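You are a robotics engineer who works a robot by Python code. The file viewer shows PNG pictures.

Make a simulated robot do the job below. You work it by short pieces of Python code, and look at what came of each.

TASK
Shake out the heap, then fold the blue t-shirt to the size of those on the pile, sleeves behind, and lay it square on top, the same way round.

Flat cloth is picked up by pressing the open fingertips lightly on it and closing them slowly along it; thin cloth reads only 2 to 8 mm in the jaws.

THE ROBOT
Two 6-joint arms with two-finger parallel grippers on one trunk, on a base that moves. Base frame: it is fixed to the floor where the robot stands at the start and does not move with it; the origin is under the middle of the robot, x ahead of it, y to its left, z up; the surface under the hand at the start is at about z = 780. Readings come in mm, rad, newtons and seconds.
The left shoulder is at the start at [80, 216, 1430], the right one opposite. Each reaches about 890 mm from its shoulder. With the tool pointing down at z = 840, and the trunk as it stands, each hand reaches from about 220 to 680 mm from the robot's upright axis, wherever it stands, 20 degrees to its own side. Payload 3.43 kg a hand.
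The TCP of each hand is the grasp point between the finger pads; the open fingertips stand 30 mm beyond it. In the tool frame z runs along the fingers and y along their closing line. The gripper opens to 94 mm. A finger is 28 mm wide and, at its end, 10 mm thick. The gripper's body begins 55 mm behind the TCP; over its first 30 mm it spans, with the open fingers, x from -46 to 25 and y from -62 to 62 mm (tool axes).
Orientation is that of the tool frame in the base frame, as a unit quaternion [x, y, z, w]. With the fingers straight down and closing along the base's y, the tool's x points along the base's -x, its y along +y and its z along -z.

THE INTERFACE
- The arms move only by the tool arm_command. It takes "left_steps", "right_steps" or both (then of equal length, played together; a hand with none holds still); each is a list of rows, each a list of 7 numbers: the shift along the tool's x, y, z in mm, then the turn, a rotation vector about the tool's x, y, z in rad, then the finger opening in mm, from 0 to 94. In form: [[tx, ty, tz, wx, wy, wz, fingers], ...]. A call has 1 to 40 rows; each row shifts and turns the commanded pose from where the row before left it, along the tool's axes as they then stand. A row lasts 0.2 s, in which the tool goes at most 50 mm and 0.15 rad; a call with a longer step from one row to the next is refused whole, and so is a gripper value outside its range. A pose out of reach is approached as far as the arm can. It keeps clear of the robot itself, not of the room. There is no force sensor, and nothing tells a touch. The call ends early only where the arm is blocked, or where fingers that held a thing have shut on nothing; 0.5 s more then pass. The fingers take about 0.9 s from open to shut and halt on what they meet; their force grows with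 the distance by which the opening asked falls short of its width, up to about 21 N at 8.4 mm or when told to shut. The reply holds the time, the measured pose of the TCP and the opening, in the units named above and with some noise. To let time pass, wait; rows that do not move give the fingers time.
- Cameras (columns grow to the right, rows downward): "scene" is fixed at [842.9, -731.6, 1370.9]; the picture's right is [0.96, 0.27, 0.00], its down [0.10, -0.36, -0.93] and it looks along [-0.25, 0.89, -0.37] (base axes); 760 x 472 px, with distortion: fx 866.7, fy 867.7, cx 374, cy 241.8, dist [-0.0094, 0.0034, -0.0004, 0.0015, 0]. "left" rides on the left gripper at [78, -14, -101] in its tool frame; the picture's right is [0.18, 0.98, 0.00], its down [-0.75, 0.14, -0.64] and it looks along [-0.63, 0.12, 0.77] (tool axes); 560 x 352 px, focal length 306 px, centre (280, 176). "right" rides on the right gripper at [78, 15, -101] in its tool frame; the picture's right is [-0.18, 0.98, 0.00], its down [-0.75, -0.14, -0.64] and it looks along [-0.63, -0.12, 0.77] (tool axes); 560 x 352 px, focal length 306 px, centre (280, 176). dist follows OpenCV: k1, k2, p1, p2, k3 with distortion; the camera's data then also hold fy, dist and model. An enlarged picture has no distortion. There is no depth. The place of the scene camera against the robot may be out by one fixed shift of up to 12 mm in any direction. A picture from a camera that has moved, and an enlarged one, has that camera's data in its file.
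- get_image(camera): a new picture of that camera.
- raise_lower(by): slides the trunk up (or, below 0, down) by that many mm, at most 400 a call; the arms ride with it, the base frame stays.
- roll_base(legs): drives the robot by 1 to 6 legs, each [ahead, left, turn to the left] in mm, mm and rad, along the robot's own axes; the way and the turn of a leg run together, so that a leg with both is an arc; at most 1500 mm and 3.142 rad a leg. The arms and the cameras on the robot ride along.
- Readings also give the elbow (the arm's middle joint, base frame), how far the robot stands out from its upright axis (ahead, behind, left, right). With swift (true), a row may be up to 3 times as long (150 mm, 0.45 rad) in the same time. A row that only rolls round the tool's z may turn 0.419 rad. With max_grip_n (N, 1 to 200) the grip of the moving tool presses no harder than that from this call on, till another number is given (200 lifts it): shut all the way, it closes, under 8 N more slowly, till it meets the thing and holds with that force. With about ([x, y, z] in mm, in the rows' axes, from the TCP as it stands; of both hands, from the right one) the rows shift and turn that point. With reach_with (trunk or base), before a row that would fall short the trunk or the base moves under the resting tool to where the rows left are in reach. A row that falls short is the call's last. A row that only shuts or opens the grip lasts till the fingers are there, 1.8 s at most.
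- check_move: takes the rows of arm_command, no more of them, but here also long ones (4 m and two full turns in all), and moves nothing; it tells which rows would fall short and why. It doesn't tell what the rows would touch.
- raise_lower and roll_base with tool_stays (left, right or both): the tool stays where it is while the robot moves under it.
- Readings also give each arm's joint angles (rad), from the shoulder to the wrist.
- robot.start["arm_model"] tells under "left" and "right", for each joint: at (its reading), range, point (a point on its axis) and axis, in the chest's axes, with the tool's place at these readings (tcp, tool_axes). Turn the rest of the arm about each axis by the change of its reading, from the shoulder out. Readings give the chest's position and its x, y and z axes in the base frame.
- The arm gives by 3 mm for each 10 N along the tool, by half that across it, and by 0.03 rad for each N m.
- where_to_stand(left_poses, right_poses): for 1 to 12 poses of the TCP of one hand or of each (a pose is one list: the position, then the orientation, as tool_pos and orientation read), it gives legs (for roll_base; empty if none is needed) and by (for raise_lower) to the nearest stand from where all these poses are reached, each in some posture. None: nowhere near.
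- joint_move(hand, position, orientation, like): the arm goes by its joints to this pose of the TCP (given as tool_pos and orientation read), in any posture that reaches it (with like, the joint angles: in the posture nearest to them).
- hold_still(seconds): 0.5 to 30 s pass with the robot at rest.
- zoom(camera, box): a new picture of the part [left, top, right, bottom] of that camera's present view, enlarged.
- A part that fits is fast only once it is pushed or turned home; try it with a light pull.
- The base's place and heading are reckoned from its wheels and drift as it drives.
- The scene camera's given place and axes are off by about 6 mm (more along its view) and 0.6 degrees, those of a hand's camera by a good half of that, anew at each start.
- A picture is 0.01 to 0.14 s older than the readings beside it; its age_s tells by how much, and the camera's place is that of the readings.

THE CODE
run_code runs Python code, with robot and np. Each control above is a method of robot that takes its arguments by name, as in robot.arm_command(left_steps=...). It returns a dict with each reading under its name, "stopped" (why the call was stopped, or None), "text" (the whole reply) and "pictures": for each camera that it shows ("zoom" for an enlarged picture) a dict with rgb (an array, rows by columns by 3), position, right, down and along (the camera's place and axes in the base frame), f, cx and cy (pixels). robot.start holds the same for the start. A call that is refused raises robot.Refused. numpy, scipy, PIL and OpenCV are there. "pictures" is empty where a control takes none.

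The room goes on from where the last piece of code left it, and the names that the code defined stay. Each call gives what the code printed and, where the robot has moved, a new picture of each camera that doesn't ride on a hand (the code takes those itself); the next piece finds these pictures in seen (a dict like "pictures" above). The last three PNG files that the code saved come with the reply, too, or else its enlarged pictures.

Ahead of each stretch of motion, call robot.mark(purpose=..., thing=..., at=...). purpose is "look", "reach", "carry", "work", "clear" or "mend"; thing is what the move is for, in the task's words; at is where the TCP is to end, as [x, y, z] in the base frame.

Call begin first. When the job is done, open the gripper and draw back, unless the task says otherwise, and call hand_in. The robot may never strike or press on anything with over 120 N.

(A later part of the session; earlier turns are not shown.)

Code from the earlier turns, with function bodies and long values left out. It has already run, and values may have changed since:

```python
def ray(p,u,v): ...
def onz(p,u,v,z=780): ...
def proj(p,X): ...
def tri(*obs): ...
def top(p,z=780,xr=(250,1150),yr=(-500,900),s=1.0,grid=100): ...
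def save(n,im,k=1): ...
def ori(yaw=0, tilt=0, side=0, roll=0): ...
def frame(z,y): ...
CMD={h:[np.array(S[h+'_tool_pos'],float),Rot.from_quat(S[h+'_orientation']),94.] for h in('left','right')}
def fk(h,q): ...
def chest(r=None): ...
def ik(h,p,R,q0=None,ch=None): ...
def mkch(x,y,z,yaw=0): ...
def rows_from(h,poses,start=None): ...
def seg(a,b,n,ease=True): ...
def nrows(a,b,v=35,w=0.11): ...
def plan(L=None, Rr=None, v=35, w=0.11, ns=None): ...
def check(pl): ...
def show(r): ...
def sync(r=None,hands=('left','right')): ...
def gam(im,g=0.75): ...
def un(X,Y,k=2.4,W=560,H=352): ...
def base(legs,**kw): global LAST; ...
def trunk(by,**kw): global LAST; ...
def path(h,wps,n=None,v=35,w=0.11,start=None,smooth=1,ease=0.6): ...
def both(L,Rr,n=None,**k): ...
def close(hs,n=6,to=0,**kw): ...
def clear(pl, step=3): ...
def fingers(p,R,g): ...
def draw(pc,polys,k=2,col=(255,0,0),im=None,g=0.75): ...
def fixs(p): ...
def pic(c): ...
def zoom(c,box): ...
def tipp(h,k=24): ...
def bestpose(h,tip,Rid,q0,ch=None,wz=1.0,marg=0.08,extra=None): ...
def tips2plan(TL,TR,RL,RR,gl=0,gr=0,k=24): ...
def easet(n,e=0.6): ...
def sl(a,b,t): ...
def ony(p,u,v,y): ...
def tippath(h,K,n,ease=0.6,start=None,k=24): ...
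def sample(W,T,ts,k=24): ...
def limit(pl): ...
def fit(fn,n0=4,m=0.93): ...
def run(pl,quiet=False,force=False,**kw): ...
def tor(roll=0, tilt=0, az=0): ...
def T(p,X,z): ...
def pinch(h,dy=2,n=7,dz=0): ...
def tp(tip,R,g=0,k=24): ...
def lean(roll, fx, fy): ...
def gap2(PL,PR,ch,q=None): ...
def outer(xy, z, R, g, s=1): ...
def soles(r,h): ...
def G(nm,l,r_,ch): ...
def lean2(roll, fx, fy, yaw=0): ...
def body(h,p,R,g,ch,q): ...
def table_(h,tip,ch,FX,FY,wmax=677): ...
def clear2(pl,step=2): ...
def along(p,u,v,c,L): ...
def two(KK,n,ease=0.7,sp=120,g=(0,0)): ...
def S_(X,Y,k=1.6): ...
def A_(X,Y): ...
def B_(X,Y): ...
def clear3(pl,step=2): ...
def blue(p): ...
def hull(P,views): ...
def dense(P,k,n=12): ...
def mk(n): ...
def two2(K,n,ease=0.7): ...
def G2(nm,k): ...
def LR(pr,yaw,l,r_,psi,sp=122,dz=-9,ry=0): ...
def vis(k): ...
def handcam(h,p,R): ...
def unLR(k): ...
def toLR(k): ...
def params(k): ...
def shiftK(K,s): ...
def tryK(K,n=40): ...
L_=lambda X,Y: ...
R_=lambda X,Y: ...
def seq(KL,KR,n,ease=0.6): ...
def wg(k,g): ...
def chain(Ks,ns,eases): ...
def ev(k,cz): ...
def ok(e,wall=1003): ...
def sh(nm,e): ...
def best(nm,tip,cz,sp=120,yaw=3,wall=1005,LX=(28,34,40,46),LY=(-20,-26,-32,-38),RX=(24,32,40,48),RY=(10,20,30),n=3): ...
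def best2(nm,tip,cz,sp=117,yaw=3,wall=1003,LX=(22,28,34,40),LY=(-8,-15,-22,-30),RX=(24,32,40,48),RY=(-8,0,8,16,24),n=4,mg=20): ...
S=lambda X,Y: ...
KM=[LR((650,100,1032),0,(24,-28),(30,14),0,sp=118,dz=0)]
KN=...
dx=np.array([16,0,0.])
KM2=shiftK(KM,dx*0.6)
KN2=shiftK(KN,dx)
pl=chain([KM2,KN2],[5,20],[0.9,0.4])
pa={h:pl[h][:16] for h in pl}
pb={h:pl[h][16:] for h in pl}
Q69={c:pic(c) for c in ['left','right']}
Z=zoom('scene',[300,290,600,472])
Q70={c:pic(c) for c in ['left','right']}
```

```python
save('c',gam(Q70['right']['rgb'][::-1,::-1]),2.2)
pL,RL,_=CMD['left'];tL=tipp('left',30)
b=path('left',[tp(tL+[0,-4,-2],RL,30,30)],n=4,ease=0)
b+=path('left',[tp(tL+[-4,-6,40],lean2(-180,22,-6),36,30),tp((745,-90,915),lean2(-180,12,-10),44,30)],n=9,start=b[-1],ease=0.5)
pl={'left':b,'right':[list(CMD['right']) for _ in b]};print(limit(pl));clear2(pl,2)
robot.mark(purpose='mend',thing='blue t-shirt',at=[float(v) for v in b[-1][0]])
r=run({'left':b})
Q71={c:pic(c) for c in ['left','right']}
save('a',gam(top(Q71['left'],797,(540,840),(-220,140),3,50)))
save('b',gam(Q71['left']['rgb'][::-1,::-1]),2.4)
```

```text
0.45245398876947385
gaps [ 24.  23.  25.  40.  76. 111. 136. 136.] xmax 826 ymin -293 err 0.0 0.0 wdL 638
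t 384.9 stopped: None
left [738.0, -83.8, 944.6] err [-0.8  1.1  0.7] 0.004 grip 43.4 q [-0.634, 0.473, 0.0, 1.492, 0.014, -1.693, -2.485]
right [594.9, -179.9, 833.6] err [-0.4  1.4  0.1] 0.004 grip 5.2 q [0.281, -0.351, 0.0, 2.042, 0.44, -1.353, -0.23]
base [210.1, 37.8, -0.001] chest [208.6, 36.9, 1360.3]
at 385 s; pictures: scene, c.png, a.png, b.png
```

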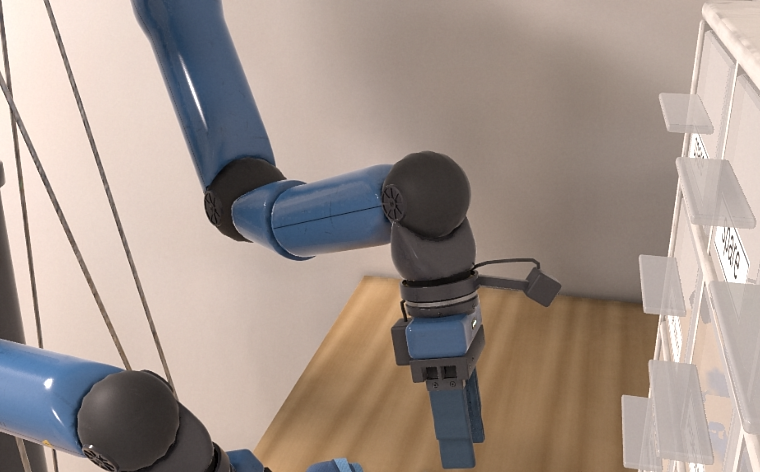

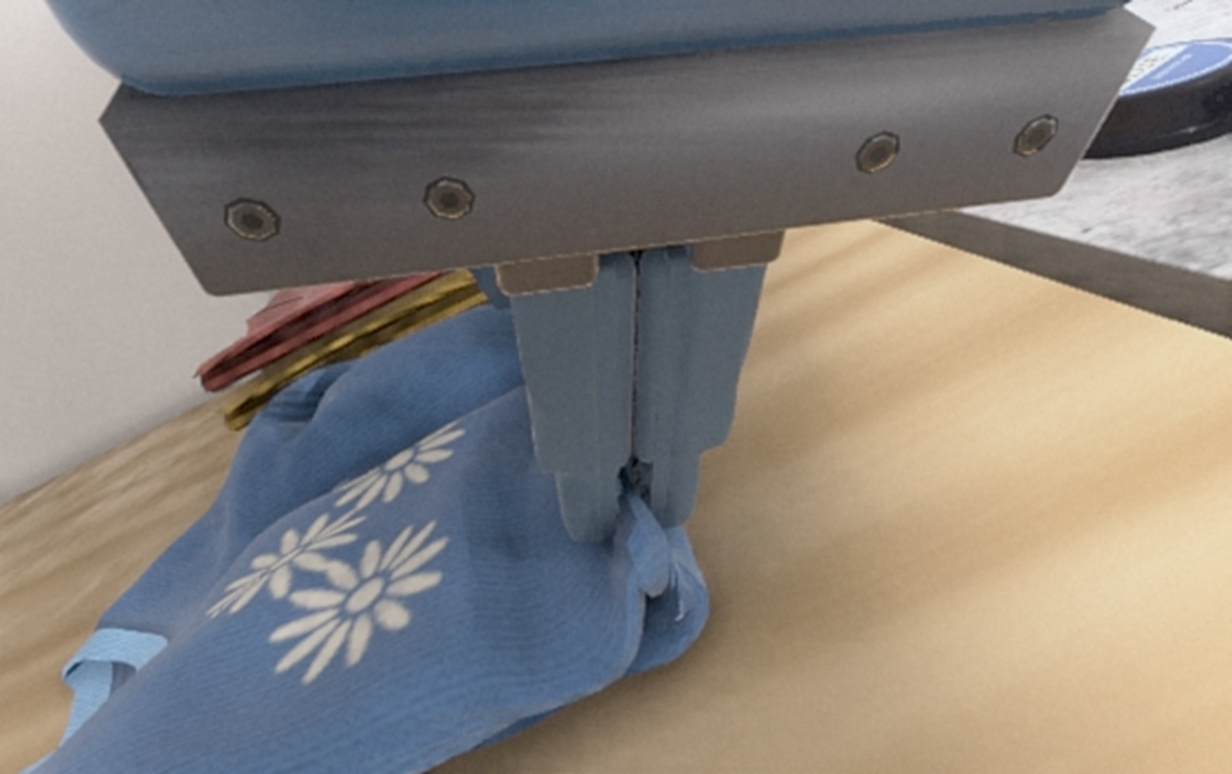

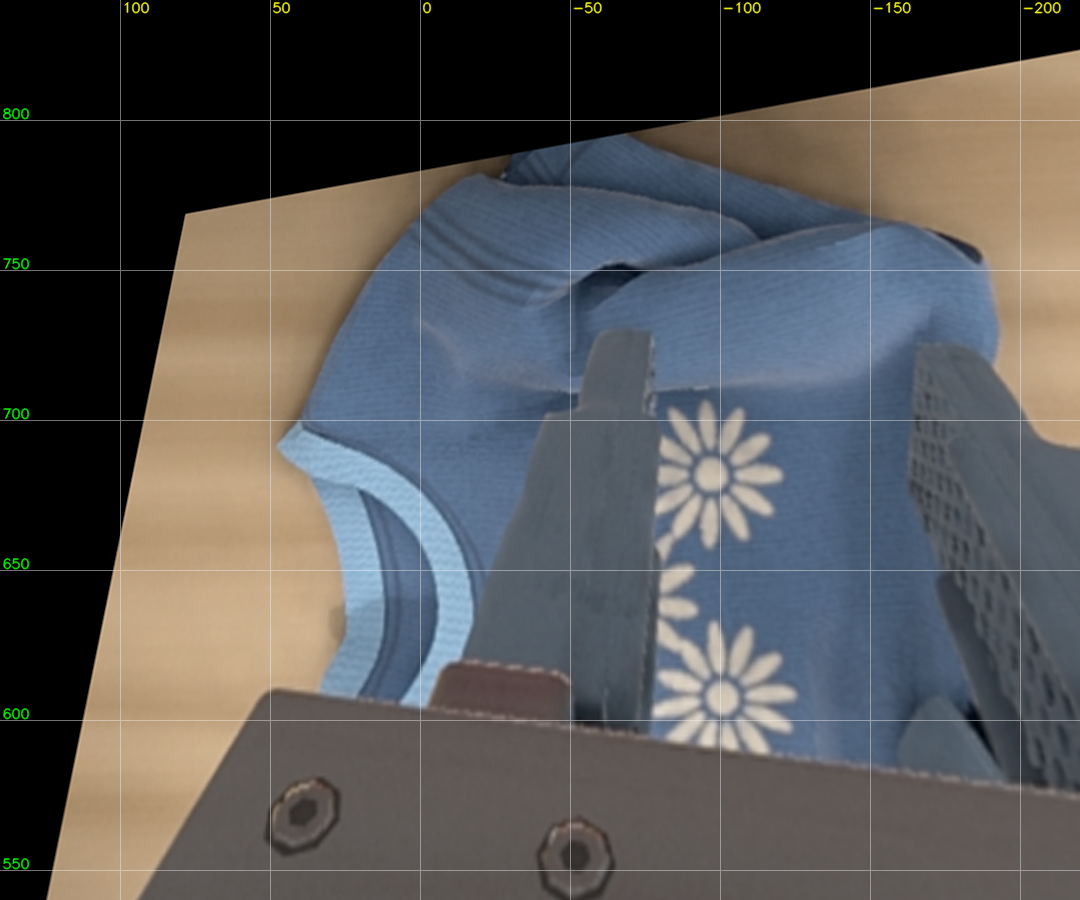

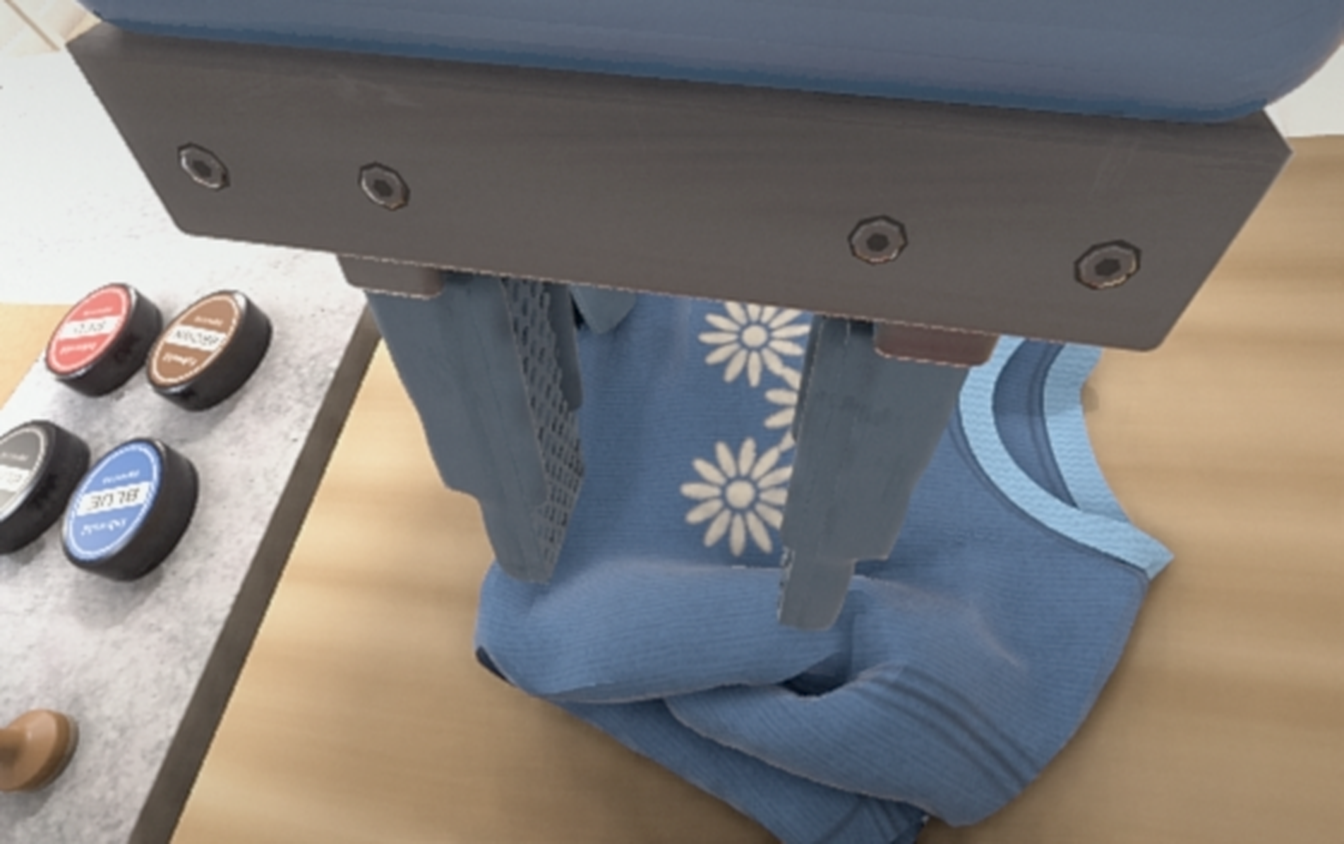

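```python
Z=zoom('scene',[230,400,560,472]);save('a',gam(Z['rgb']),1.6)
Zl=zoom('left',[50,0,300,160]);save('b',gam(Zl['rgb'][::-1,::-1]),2.4)
save('c',gam(Q71['right']['rgb'][::-1,::-1]),2.2)
```

```text
at 385 s; pictures: a.png, b.png, c.png
```

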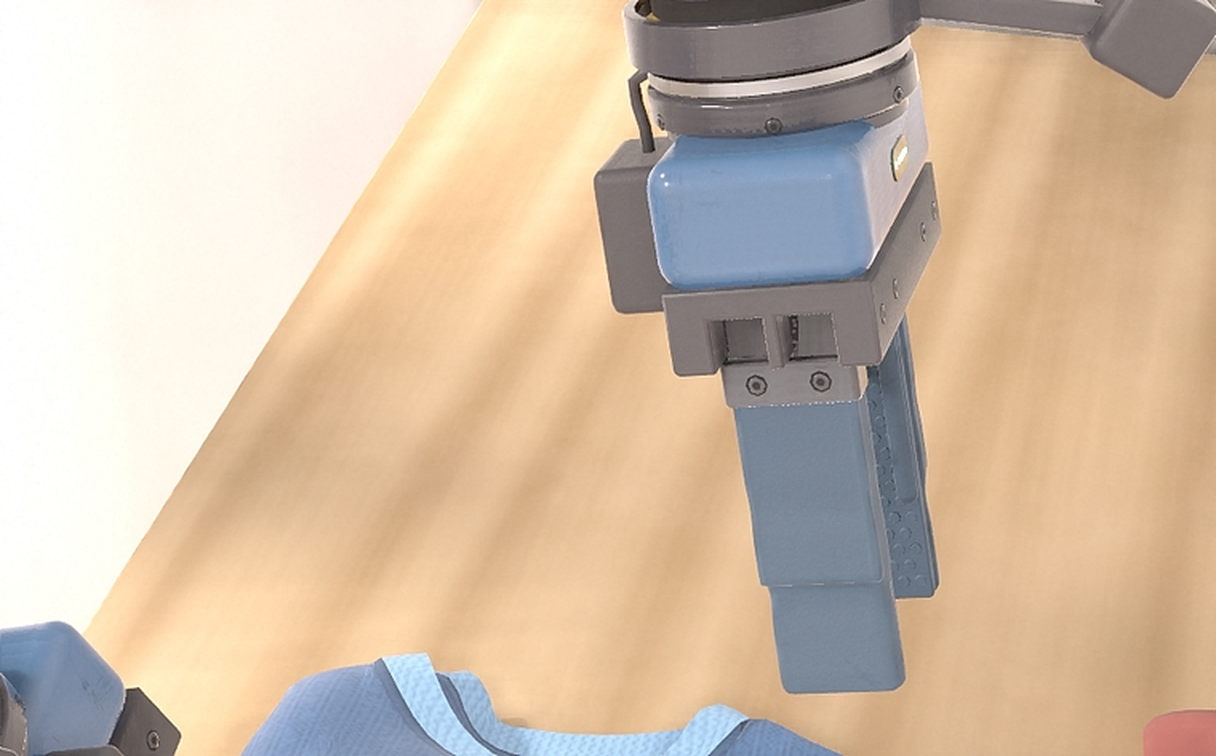

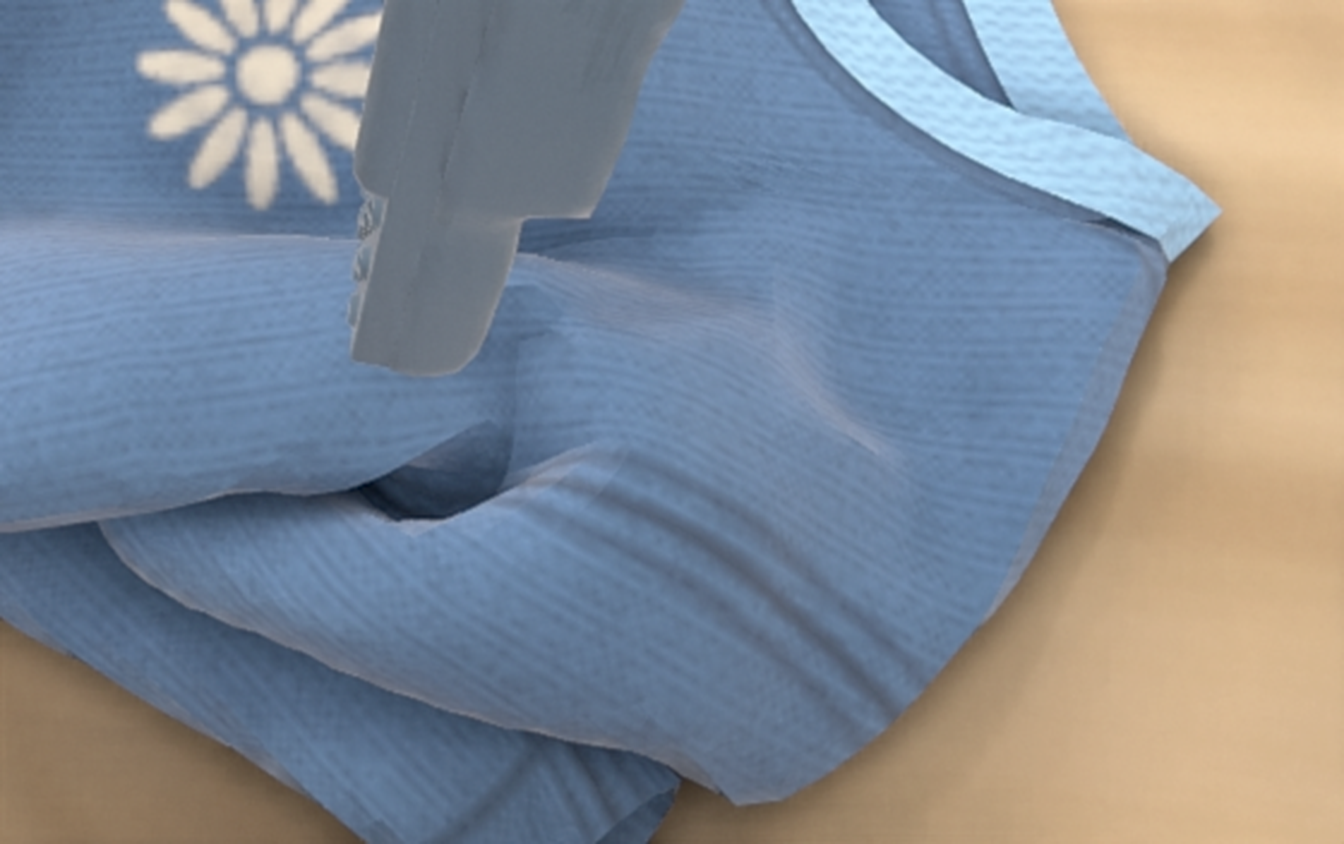

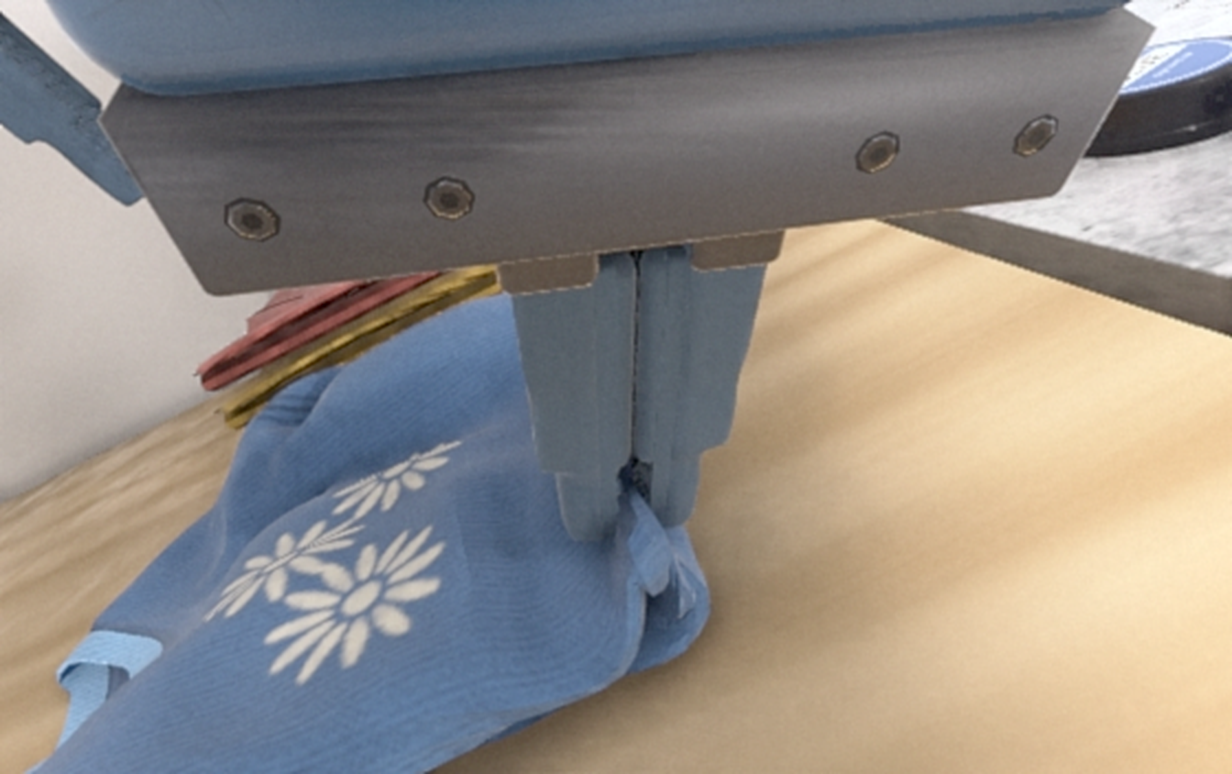

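```python
RLs=lean2(-180,0,-3,yaw=-8);gL=outer((715,44),777.8,RLs,38,-1)
b=path('left',[(gL[0]+[0,0,55],RLs,38)],n=6)
robot.mark(purpose='mend',thing='blue t-shirt',at=[float(v) for v in gL[0]])
r=run({'left':b})
Q72={c:pic(c) for c in ['left']}
save('a',gam(top(Q72['left'],790,(520,820),(-100,140),3.5,20)))
save('b',gam(Q72['left']['rgb'][::-1,::-1]),2.2)
```

```text
t 386.7 stopped: None
left [712.4, 27.8, 864.4] err [-0.2  1.   0.4] 0.004 grip 37.3 q [-0.463, 0.347, 0.0, 1.457, 0.051, -1.787, -2.801]
right [595.0, -180.0, 833.6] err [-0.3  1.3  0.1] 0.004 grip 5.2 q [0.279, -0.351, 0.0, 2.042, 0.44, -1.353, -0.23]
base [210.1, 37.8, -0.001] chest [208.7, 36.8, 1360.3]
at 387 s; pictures: scene, a.png, b.png
```

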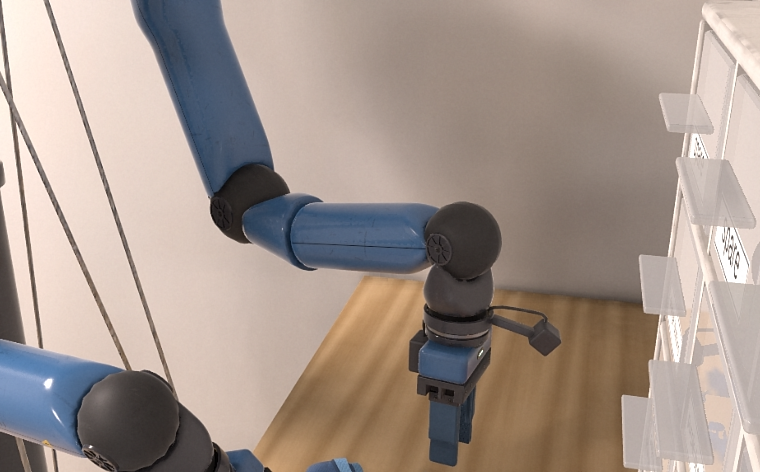

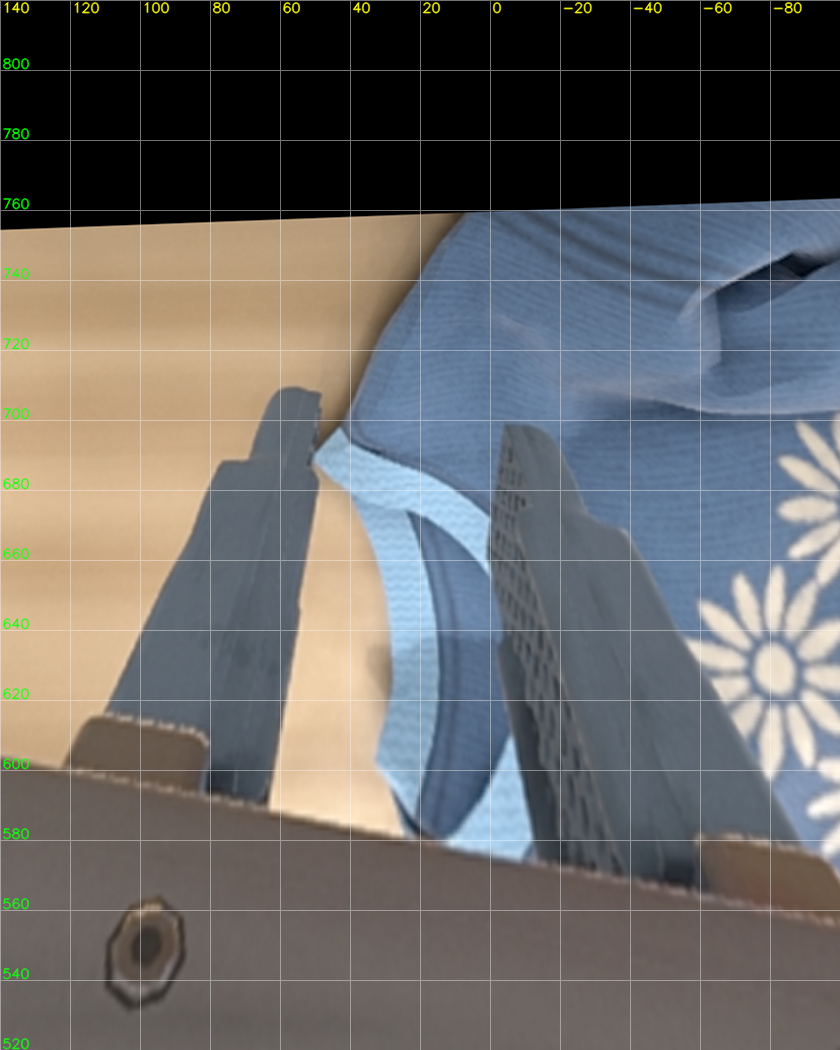

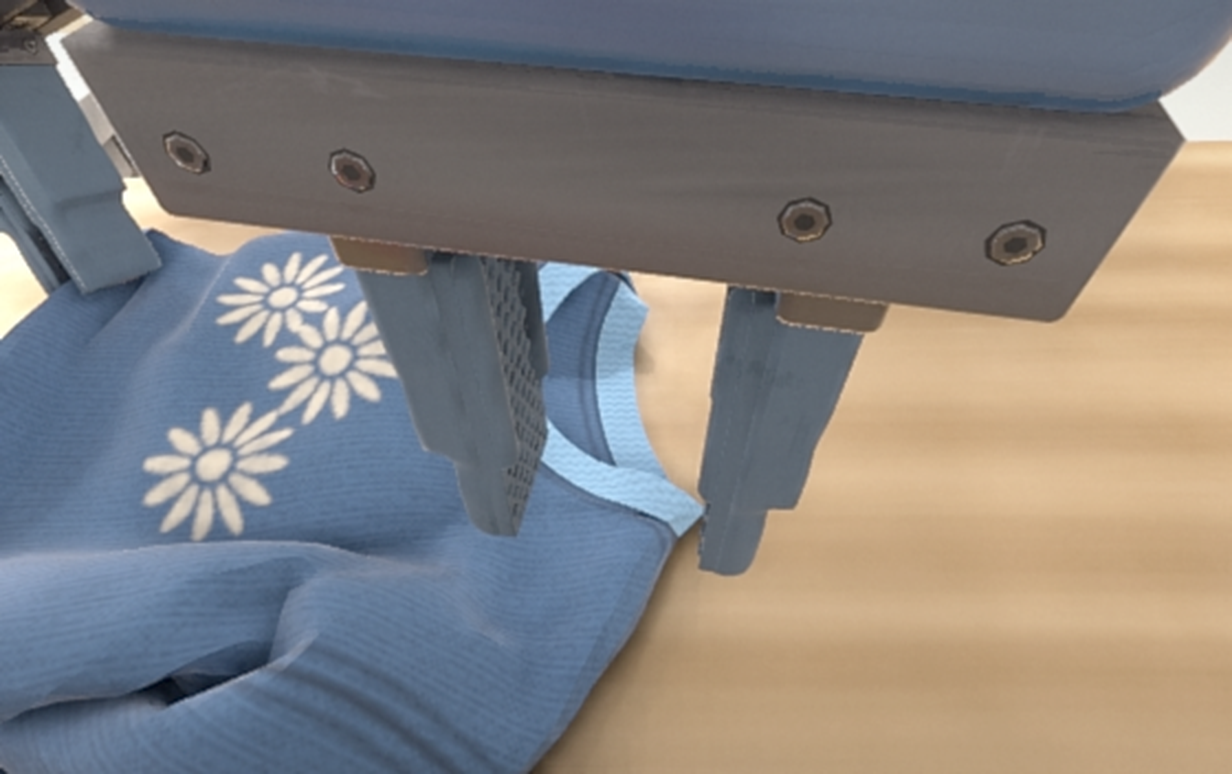

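```python
gL=outer((716,46),777.8,RLs,38,-1)
robot.mark(purpose='mend',thing='blue t-shirt',at=[float(v) for v in gL[0]])
r=run({'left':path('left',[gL],n=5)})
r=run({'left':pinch('left',dy=15,n=7,dz=-1)});soles(r,'left')
tL=tipp('left',30);tR=tipp('right',30);print(tL,tR)
KLa=[tp(tL+[-8,15,14],lean2(-178,2,-8,yaw=-6),0,30),tp(tL+[-10,188,14],lean2(-166,4,-16,yaw=0),0,30)]
KRa=[tp(tR+[-8,15,-4],lean2(0,25,20),0,30),tp(tR+[-10,185,-6],lean2(0,20,10),0,30)]
pl=fit(lambda n:seq(KLa,KRa,n),n0=12);print(len(pl['left']));clear2(pl,2)
robot.mark(purpose='mend',thing='blue t-shirt',at=[float(v) for v in KLa[-1][0]])
r=run(pl)
Q73={c:pic(c) for c in ['left','right']}
Z=zoom('scene',[280,320,600,472]);save('a',gam(Z['rgb']),1.6)
save('b',gam(top(Z,795,(480,900),(-20,340),2.6,50)))
save('c',gam(Q73['right']['rgb'][::-1,::-1]),2.2)
```

```text
t 388.1 stopped: None
left [713.3, 29.0, 811.1] err [-0.3  0.2  2.1] 0.003 grip 37.3 q [-0.459, 0.342, 0.0, 1.295, 0.049, -1.621, -2.813]
right [594.6, -179.9, 833.8] err [-0.7  1.4  0.3] 0.004 grip 5.2 q [0.281, -0.351, 0.0, 2.04, 0.44, -1.353, -0.23]
base [210.1, 37.8, -0.001] chest [207.9, 36.9, 1360.4]
t 389.8 stopped: None
left [711.5, 14.9, 811.6] err [0.  1.  2.8] 0.007 grip 6.5 q [-0.487, 0.354, 0.0, 1.279, 0.051, -1.609, -2.786]
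right [594.8, -179.8, 833.7] err [-0.5  1.5  0.2] 0.004 grip 5.2 q [0.279, -0.351, 0.0, 2.04, 0.44, -1.353, -0.23]
base [210.1, 37.8, -0.001] chest [208.3, 37.0, 1360.3]
left +y sole [710.4   6.1 782.1] -y sole [712.4  20.4 781.2]
[711.27459945  12.37702801 778.84110229] [ 608. -172.  808.]
12
gaps [148. 151. 151. 151. 151. 151. 151.] xmax 823 ymin -289 err 0.0 0.0 wdL 586
t 393.0 stopped: None
left [698.8, 209.0, 822.1] err [-0.4  0.4  0.5] 0.001 grip 2.5 q [0.038, 0.108, 0.0, 1.625, 0.283, -1.665, -2.887]
right [587.4, 9.0, 830.2] err [-0.3  0.9  0.4] 0.006 grip 5.2 q [-0.597, -0.216, 0.0, 1.972, -0.058, -1.37, 0.63]
base [210.1, 37.8, -0.001] chest [208.6, 36.6, 1360.3]
at 393 s; pictures: scene, a.png, b.png, c.png
```

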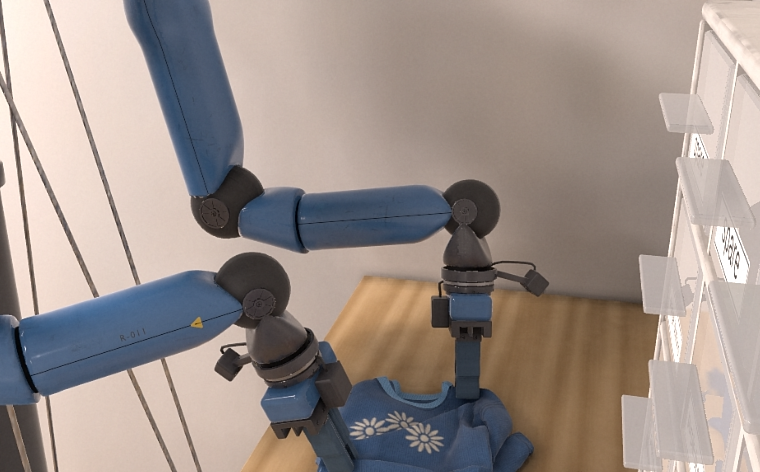

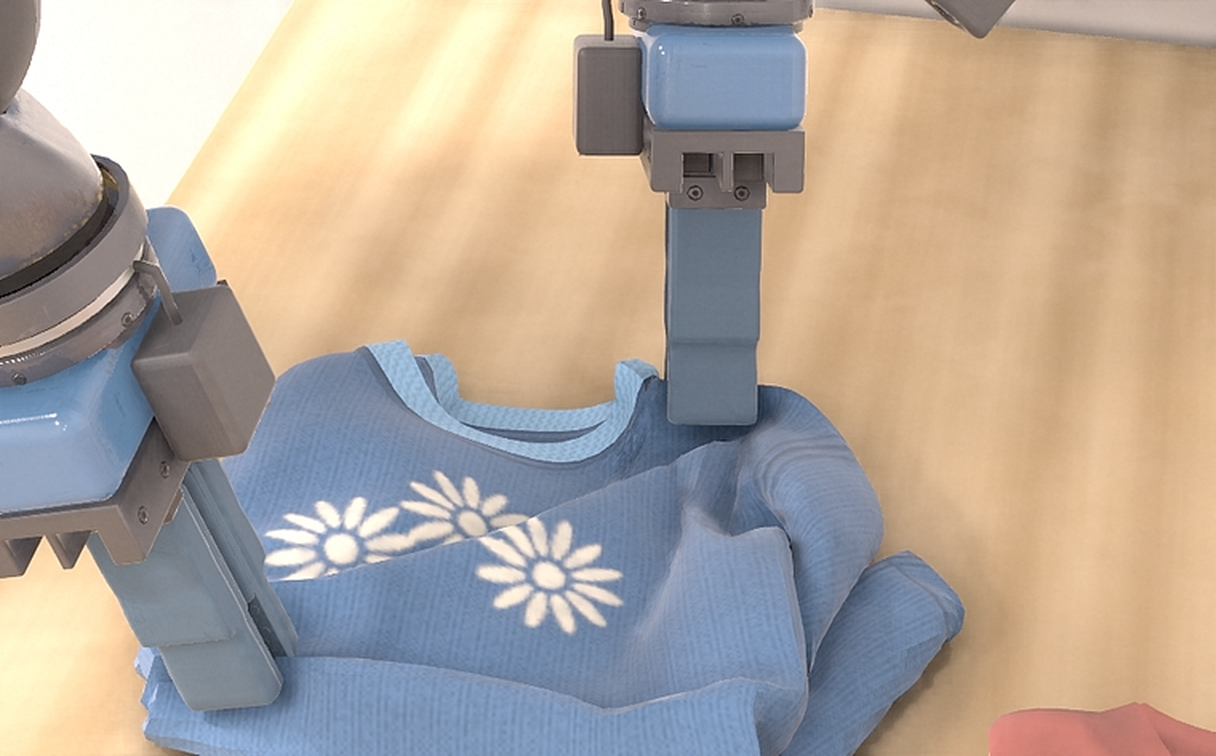

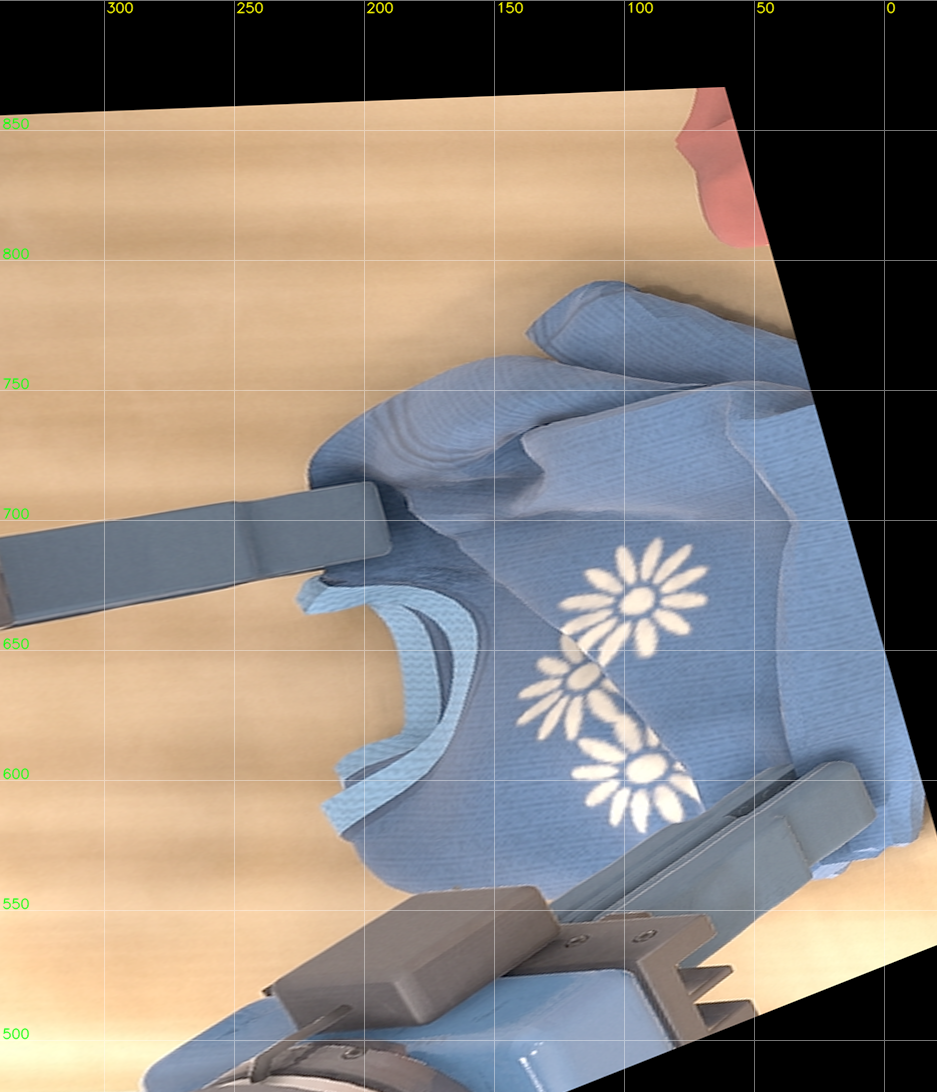

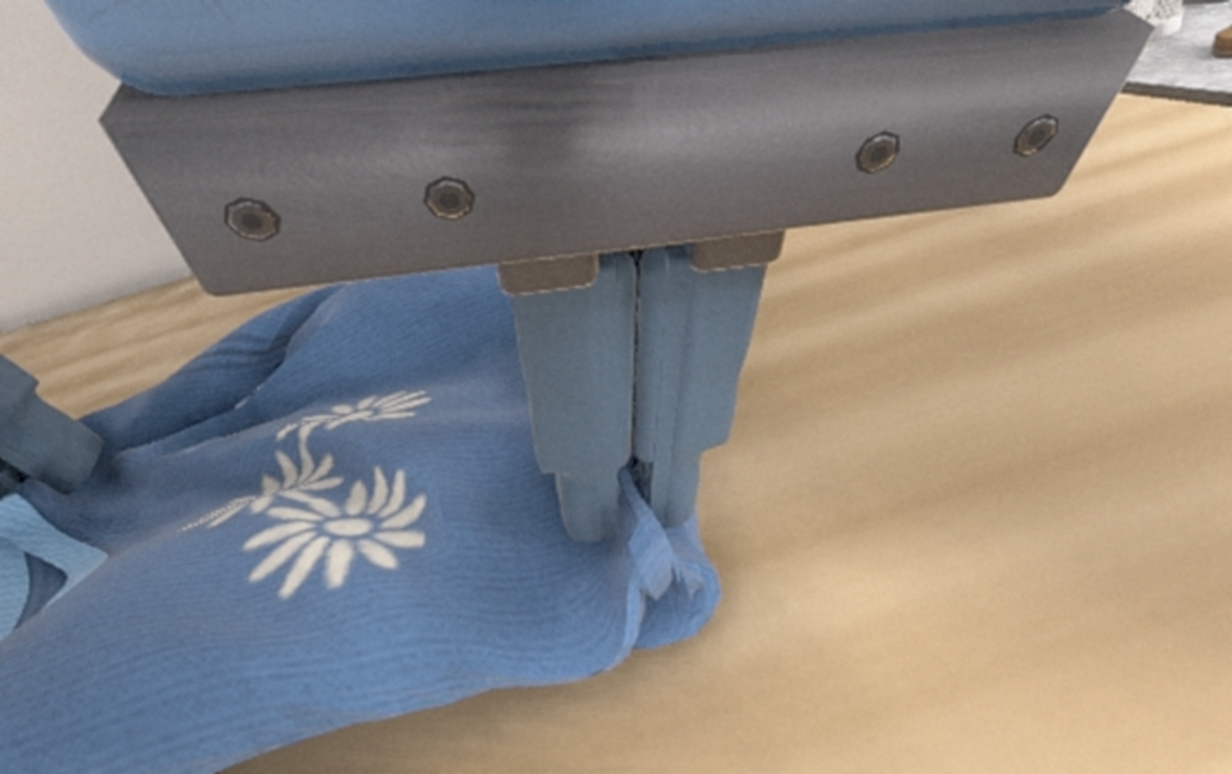

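```python
tL=tipp('left',30);tR=tipp('right',30);RR=CMD['right'][1]
a=path('right',[tp(tR+[0,-3,0],RR,28,30)],n=4,ease=0)
kL=tp(tL+[0,4,8],lean2(-154,0,-46),0,30)
RRs=lean2(0,1,-3);gR=outer((578,205),777.8,RRs,44,1)
a+=path('right',[tp(tR+[-6,0,50],lean2(0,16,8),36,30),tp((578,110,866),lean2(0,6,4),44,30),tp((574,165,850),lean2(0,3,0),44,30)],n=12,start=a[-1],ease=0.5)
b=path('left',[kL],n=12);b+=[b[-1]]*4
pl={'left':b,'right':a};print(limit(pl));clear2(pl,2);G2('pinch',(kL,gR))
robot.mark(purpose='mend',thing='blue t-shirt',at=[float(v) for v in gR[0]])
r=run(pl)
Q74={c:pic(c) for c in ['left','right']}
Z=zoom('scene',[280,320,600,472]);save('a',gam(Z['rgb']),1.6)
save('b',gam(top(Q74['right'],800,(520,760),(40,260),4,20)))
save('c',gam(Q74['right']['rgb'][::-1,::-1]),2.2)
```

```text
0.44859995980290507
gaps [154. 163. 175. 180. 163. 130.  92.  60.  49.] xmax 800 ymin -251 err 0.0 0.0 wdL 585
pinch    gap  45 xmax  798 zminL  819 zminR  859 yminR -227 err 0.0 0.0 wd 585 585 [ 0.29  0.22  0.    1.31  0.78 -1.75 -2.92] [-0.92  0.33  0.    1.31 -0.05 -1.67  0.91]
t 396.6 stopped: None
left [701.3, 227.1, 822.6] err [0.  1.1 0.9] 0.004 grip 2.5 q [0.293, 0.215, 0.0, 1.316, 0.78, -1.749, -2.918]
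right [572.0, 166.6, 879.2] err [-0.4  1.6 -0.8] 0.008 grip 42.5 q [-0.906, 0.253, 0.0, 1.641, -0.044, -1.855, 0.894]
base [210.1, 37.8, -0.001] chest [208.9, 37.2, 1360.4]
at 397 s; pictures: scene, a.png, b.png, c.png
```

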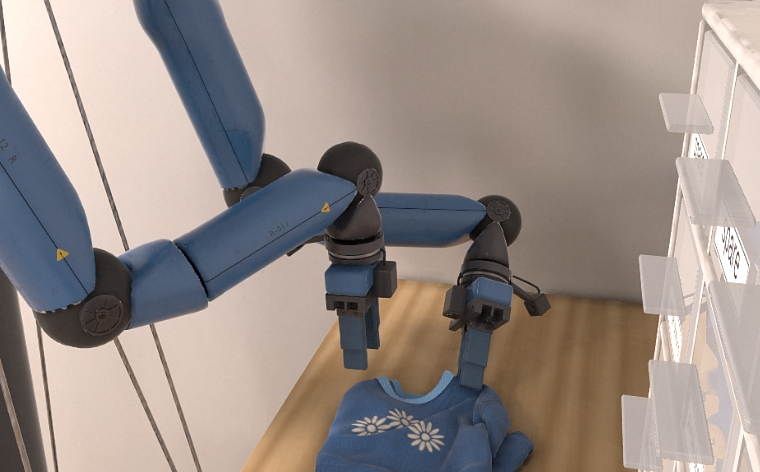

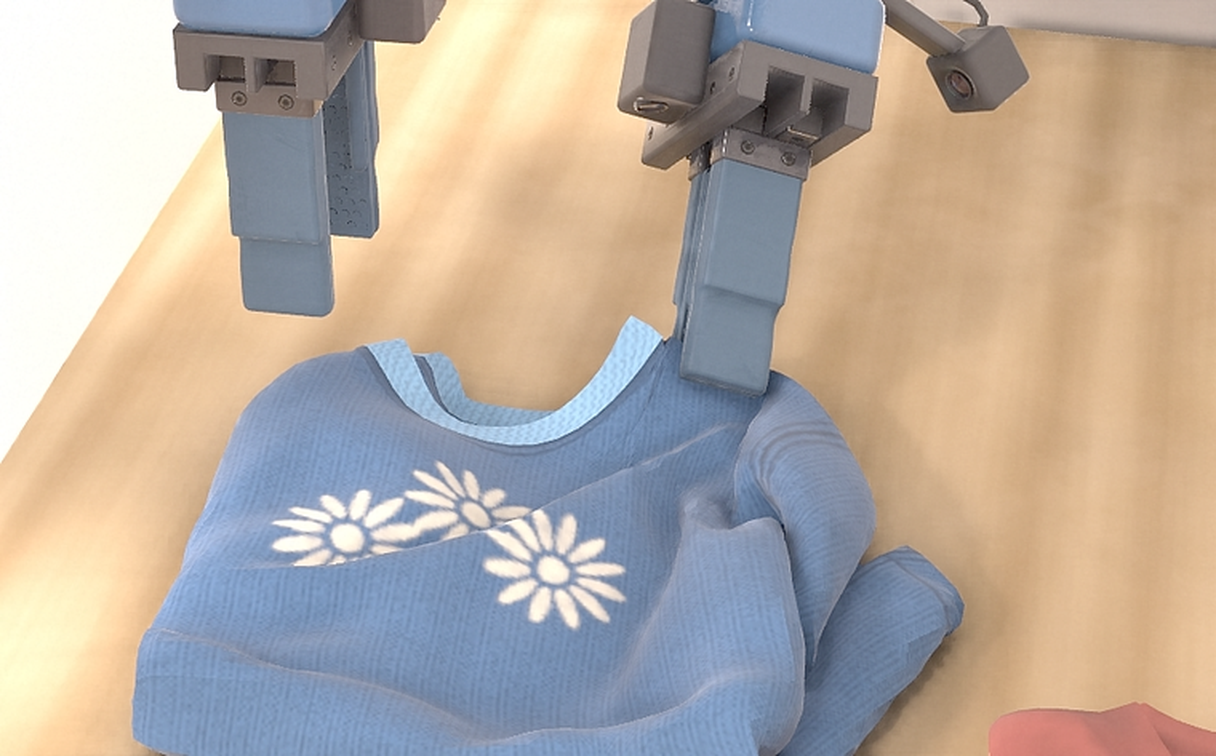

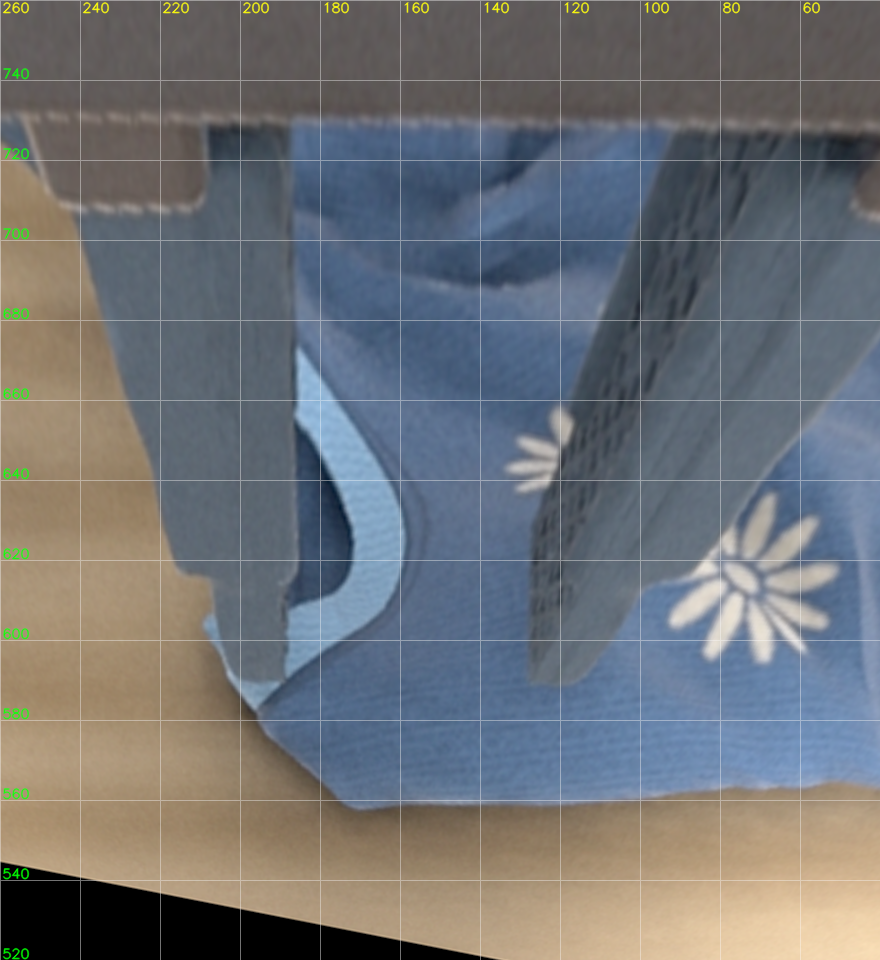

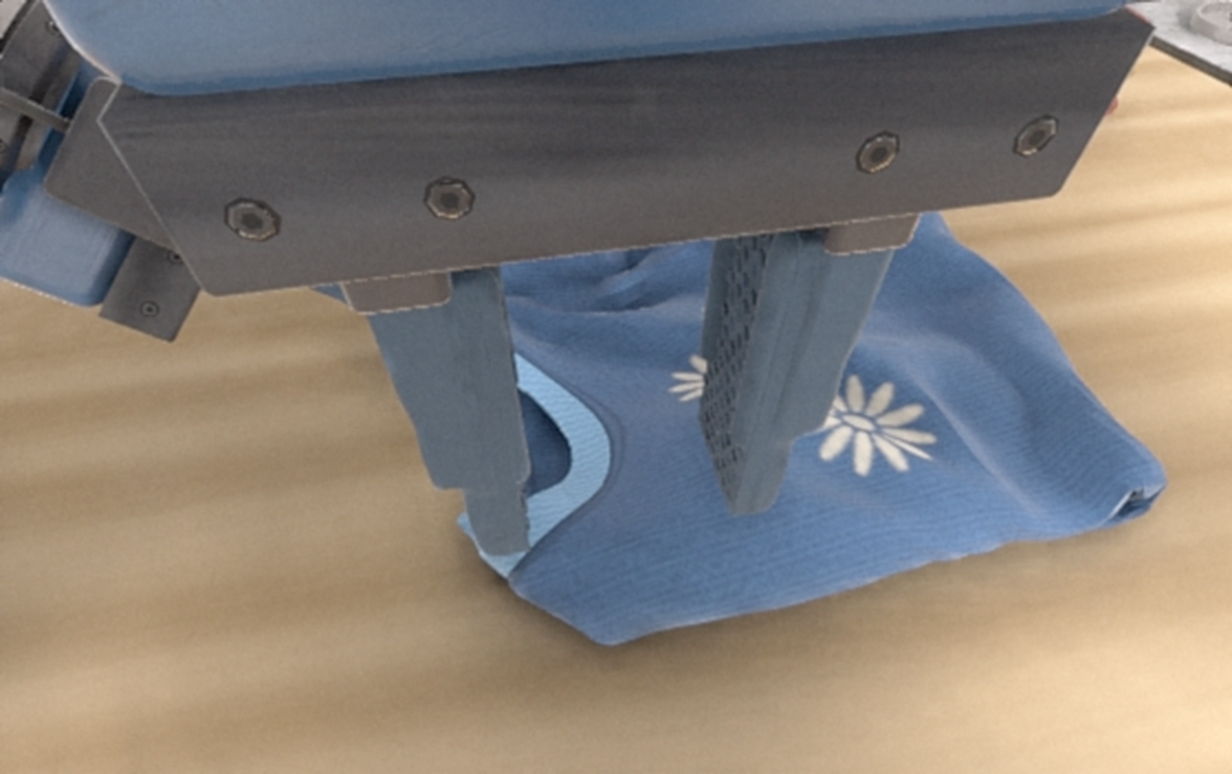

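```python
RRs=lean2(0,1,1.5);gR=outer((579,211),788.0,RRs,44,1)
robot.mark(purpose='mend',thing='blue t-shirt',at=[float(v) for v in gR[0]])
r=run({'right':path('right',[(gR[0]+[0,0,30],RRs,44),gR],n=6)});soles(r,'right')
r=run({'right':pinch('right',dy=-15,n=8,dz=-1)});soles(r,'right')
tL=tipp('left',30);tR=tipp('right',30);print(tL,tR)
KLa=[tp((702,196,835),lean2(-156,3,-40),0,30),tp((703,170,885),lean2(-162,8,-32),0,30)]
KRa=[tp((578,170,828),lean2(0,5,4),0,30),tp((576,152,882),lean2(0,11,10),0,30)]
pl=fit(lambda n:seq(KLa,KRa,n),n0=7);clear2(pl,1)
robot.mark(purpose='mend',thing='blue t-shirt',at=[575,-195,835])
r=run(pl)
Q75={c:pic(c) for c in ['left','right']}
Z=zoom('scene',[280,290,600,472]);save('a',gam(Z['rgb']),1.6)
save('b',gam(Q75['left']['rgb'][::-1,::-1]),2.2)
save('c',gam(Q75['right']['rgb'][::-1,::-1]),2.2)
```

```text
t 398.9 stopped: None
left [701.1, 226.8, 822.5] err [-0.2  0.8  0.8] 0.004 grip 2.5 q [0.293, 0.215, 0.0, 1.314, 0.778, -1.749, -2.918]
right [578.6, 189.8, 818.4] err [0.1 1.6 1.1] 0.009 grip 42.7 q [-0.908, 0.305, 0.0, 1.372, -0.002, -1.649, 0.909]
base [210.1, 37.8, -0.001] chest [208.3, 36.7, 1360.5]
right +y sole [579.3 215.7 788.9] -y sole [579.1 165.1 787.9]
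t 401.1 stopped: None
left [701.0, 227.0, 822.5] err [-0.3  1.   0.8] 0.004 grip 2.5 q [0.293, 0.215, 0.0, 1.314, 0.78, -1.749, -2.918]
right [578.3, 175.7, 817.8] err [-0.2  2.5  1.9] 0.007 grip 7.4 q [-0.887, 0.267, 0.0, 1.428, 0.003, -1.656, 0.887]
base [210.1, 37.8, -0.001] chest [208.2, 37.0, 1360.3]
right +y sole [578.9 184.4 788.1] -y sole [578.9 169.  787.6]
[701.27459945 204.37702801 800.84110229] [579.         174.01267898 785.90056817]
gaps [56. 51. 45. 43. 42. 40. 39. 39.] xmax 797 ymin -227 err 0.0 0.0 wdL 575
t 403.2 stopped: None
left [698.9, 186.6, 911.4] err [0.1 0.9 1.2] 0.005 grip 2.5 q [0.115, 0.103, 0.0, 1.836, 0.588, -1.801, -2.719]
right [570.0, 147.5, 911.4] err [-0.3  0.6  0.4] 0.006 grip 6.8 q [-0.881, 0.117, 0.0, 1.906, -0.04, -1.772, 0.881]
base [210.1, 37.8, -0.001] chest [208.8, 36.7, 1360.3]
at 403 s; pictures: scene, a.png, b.png, c.png
```

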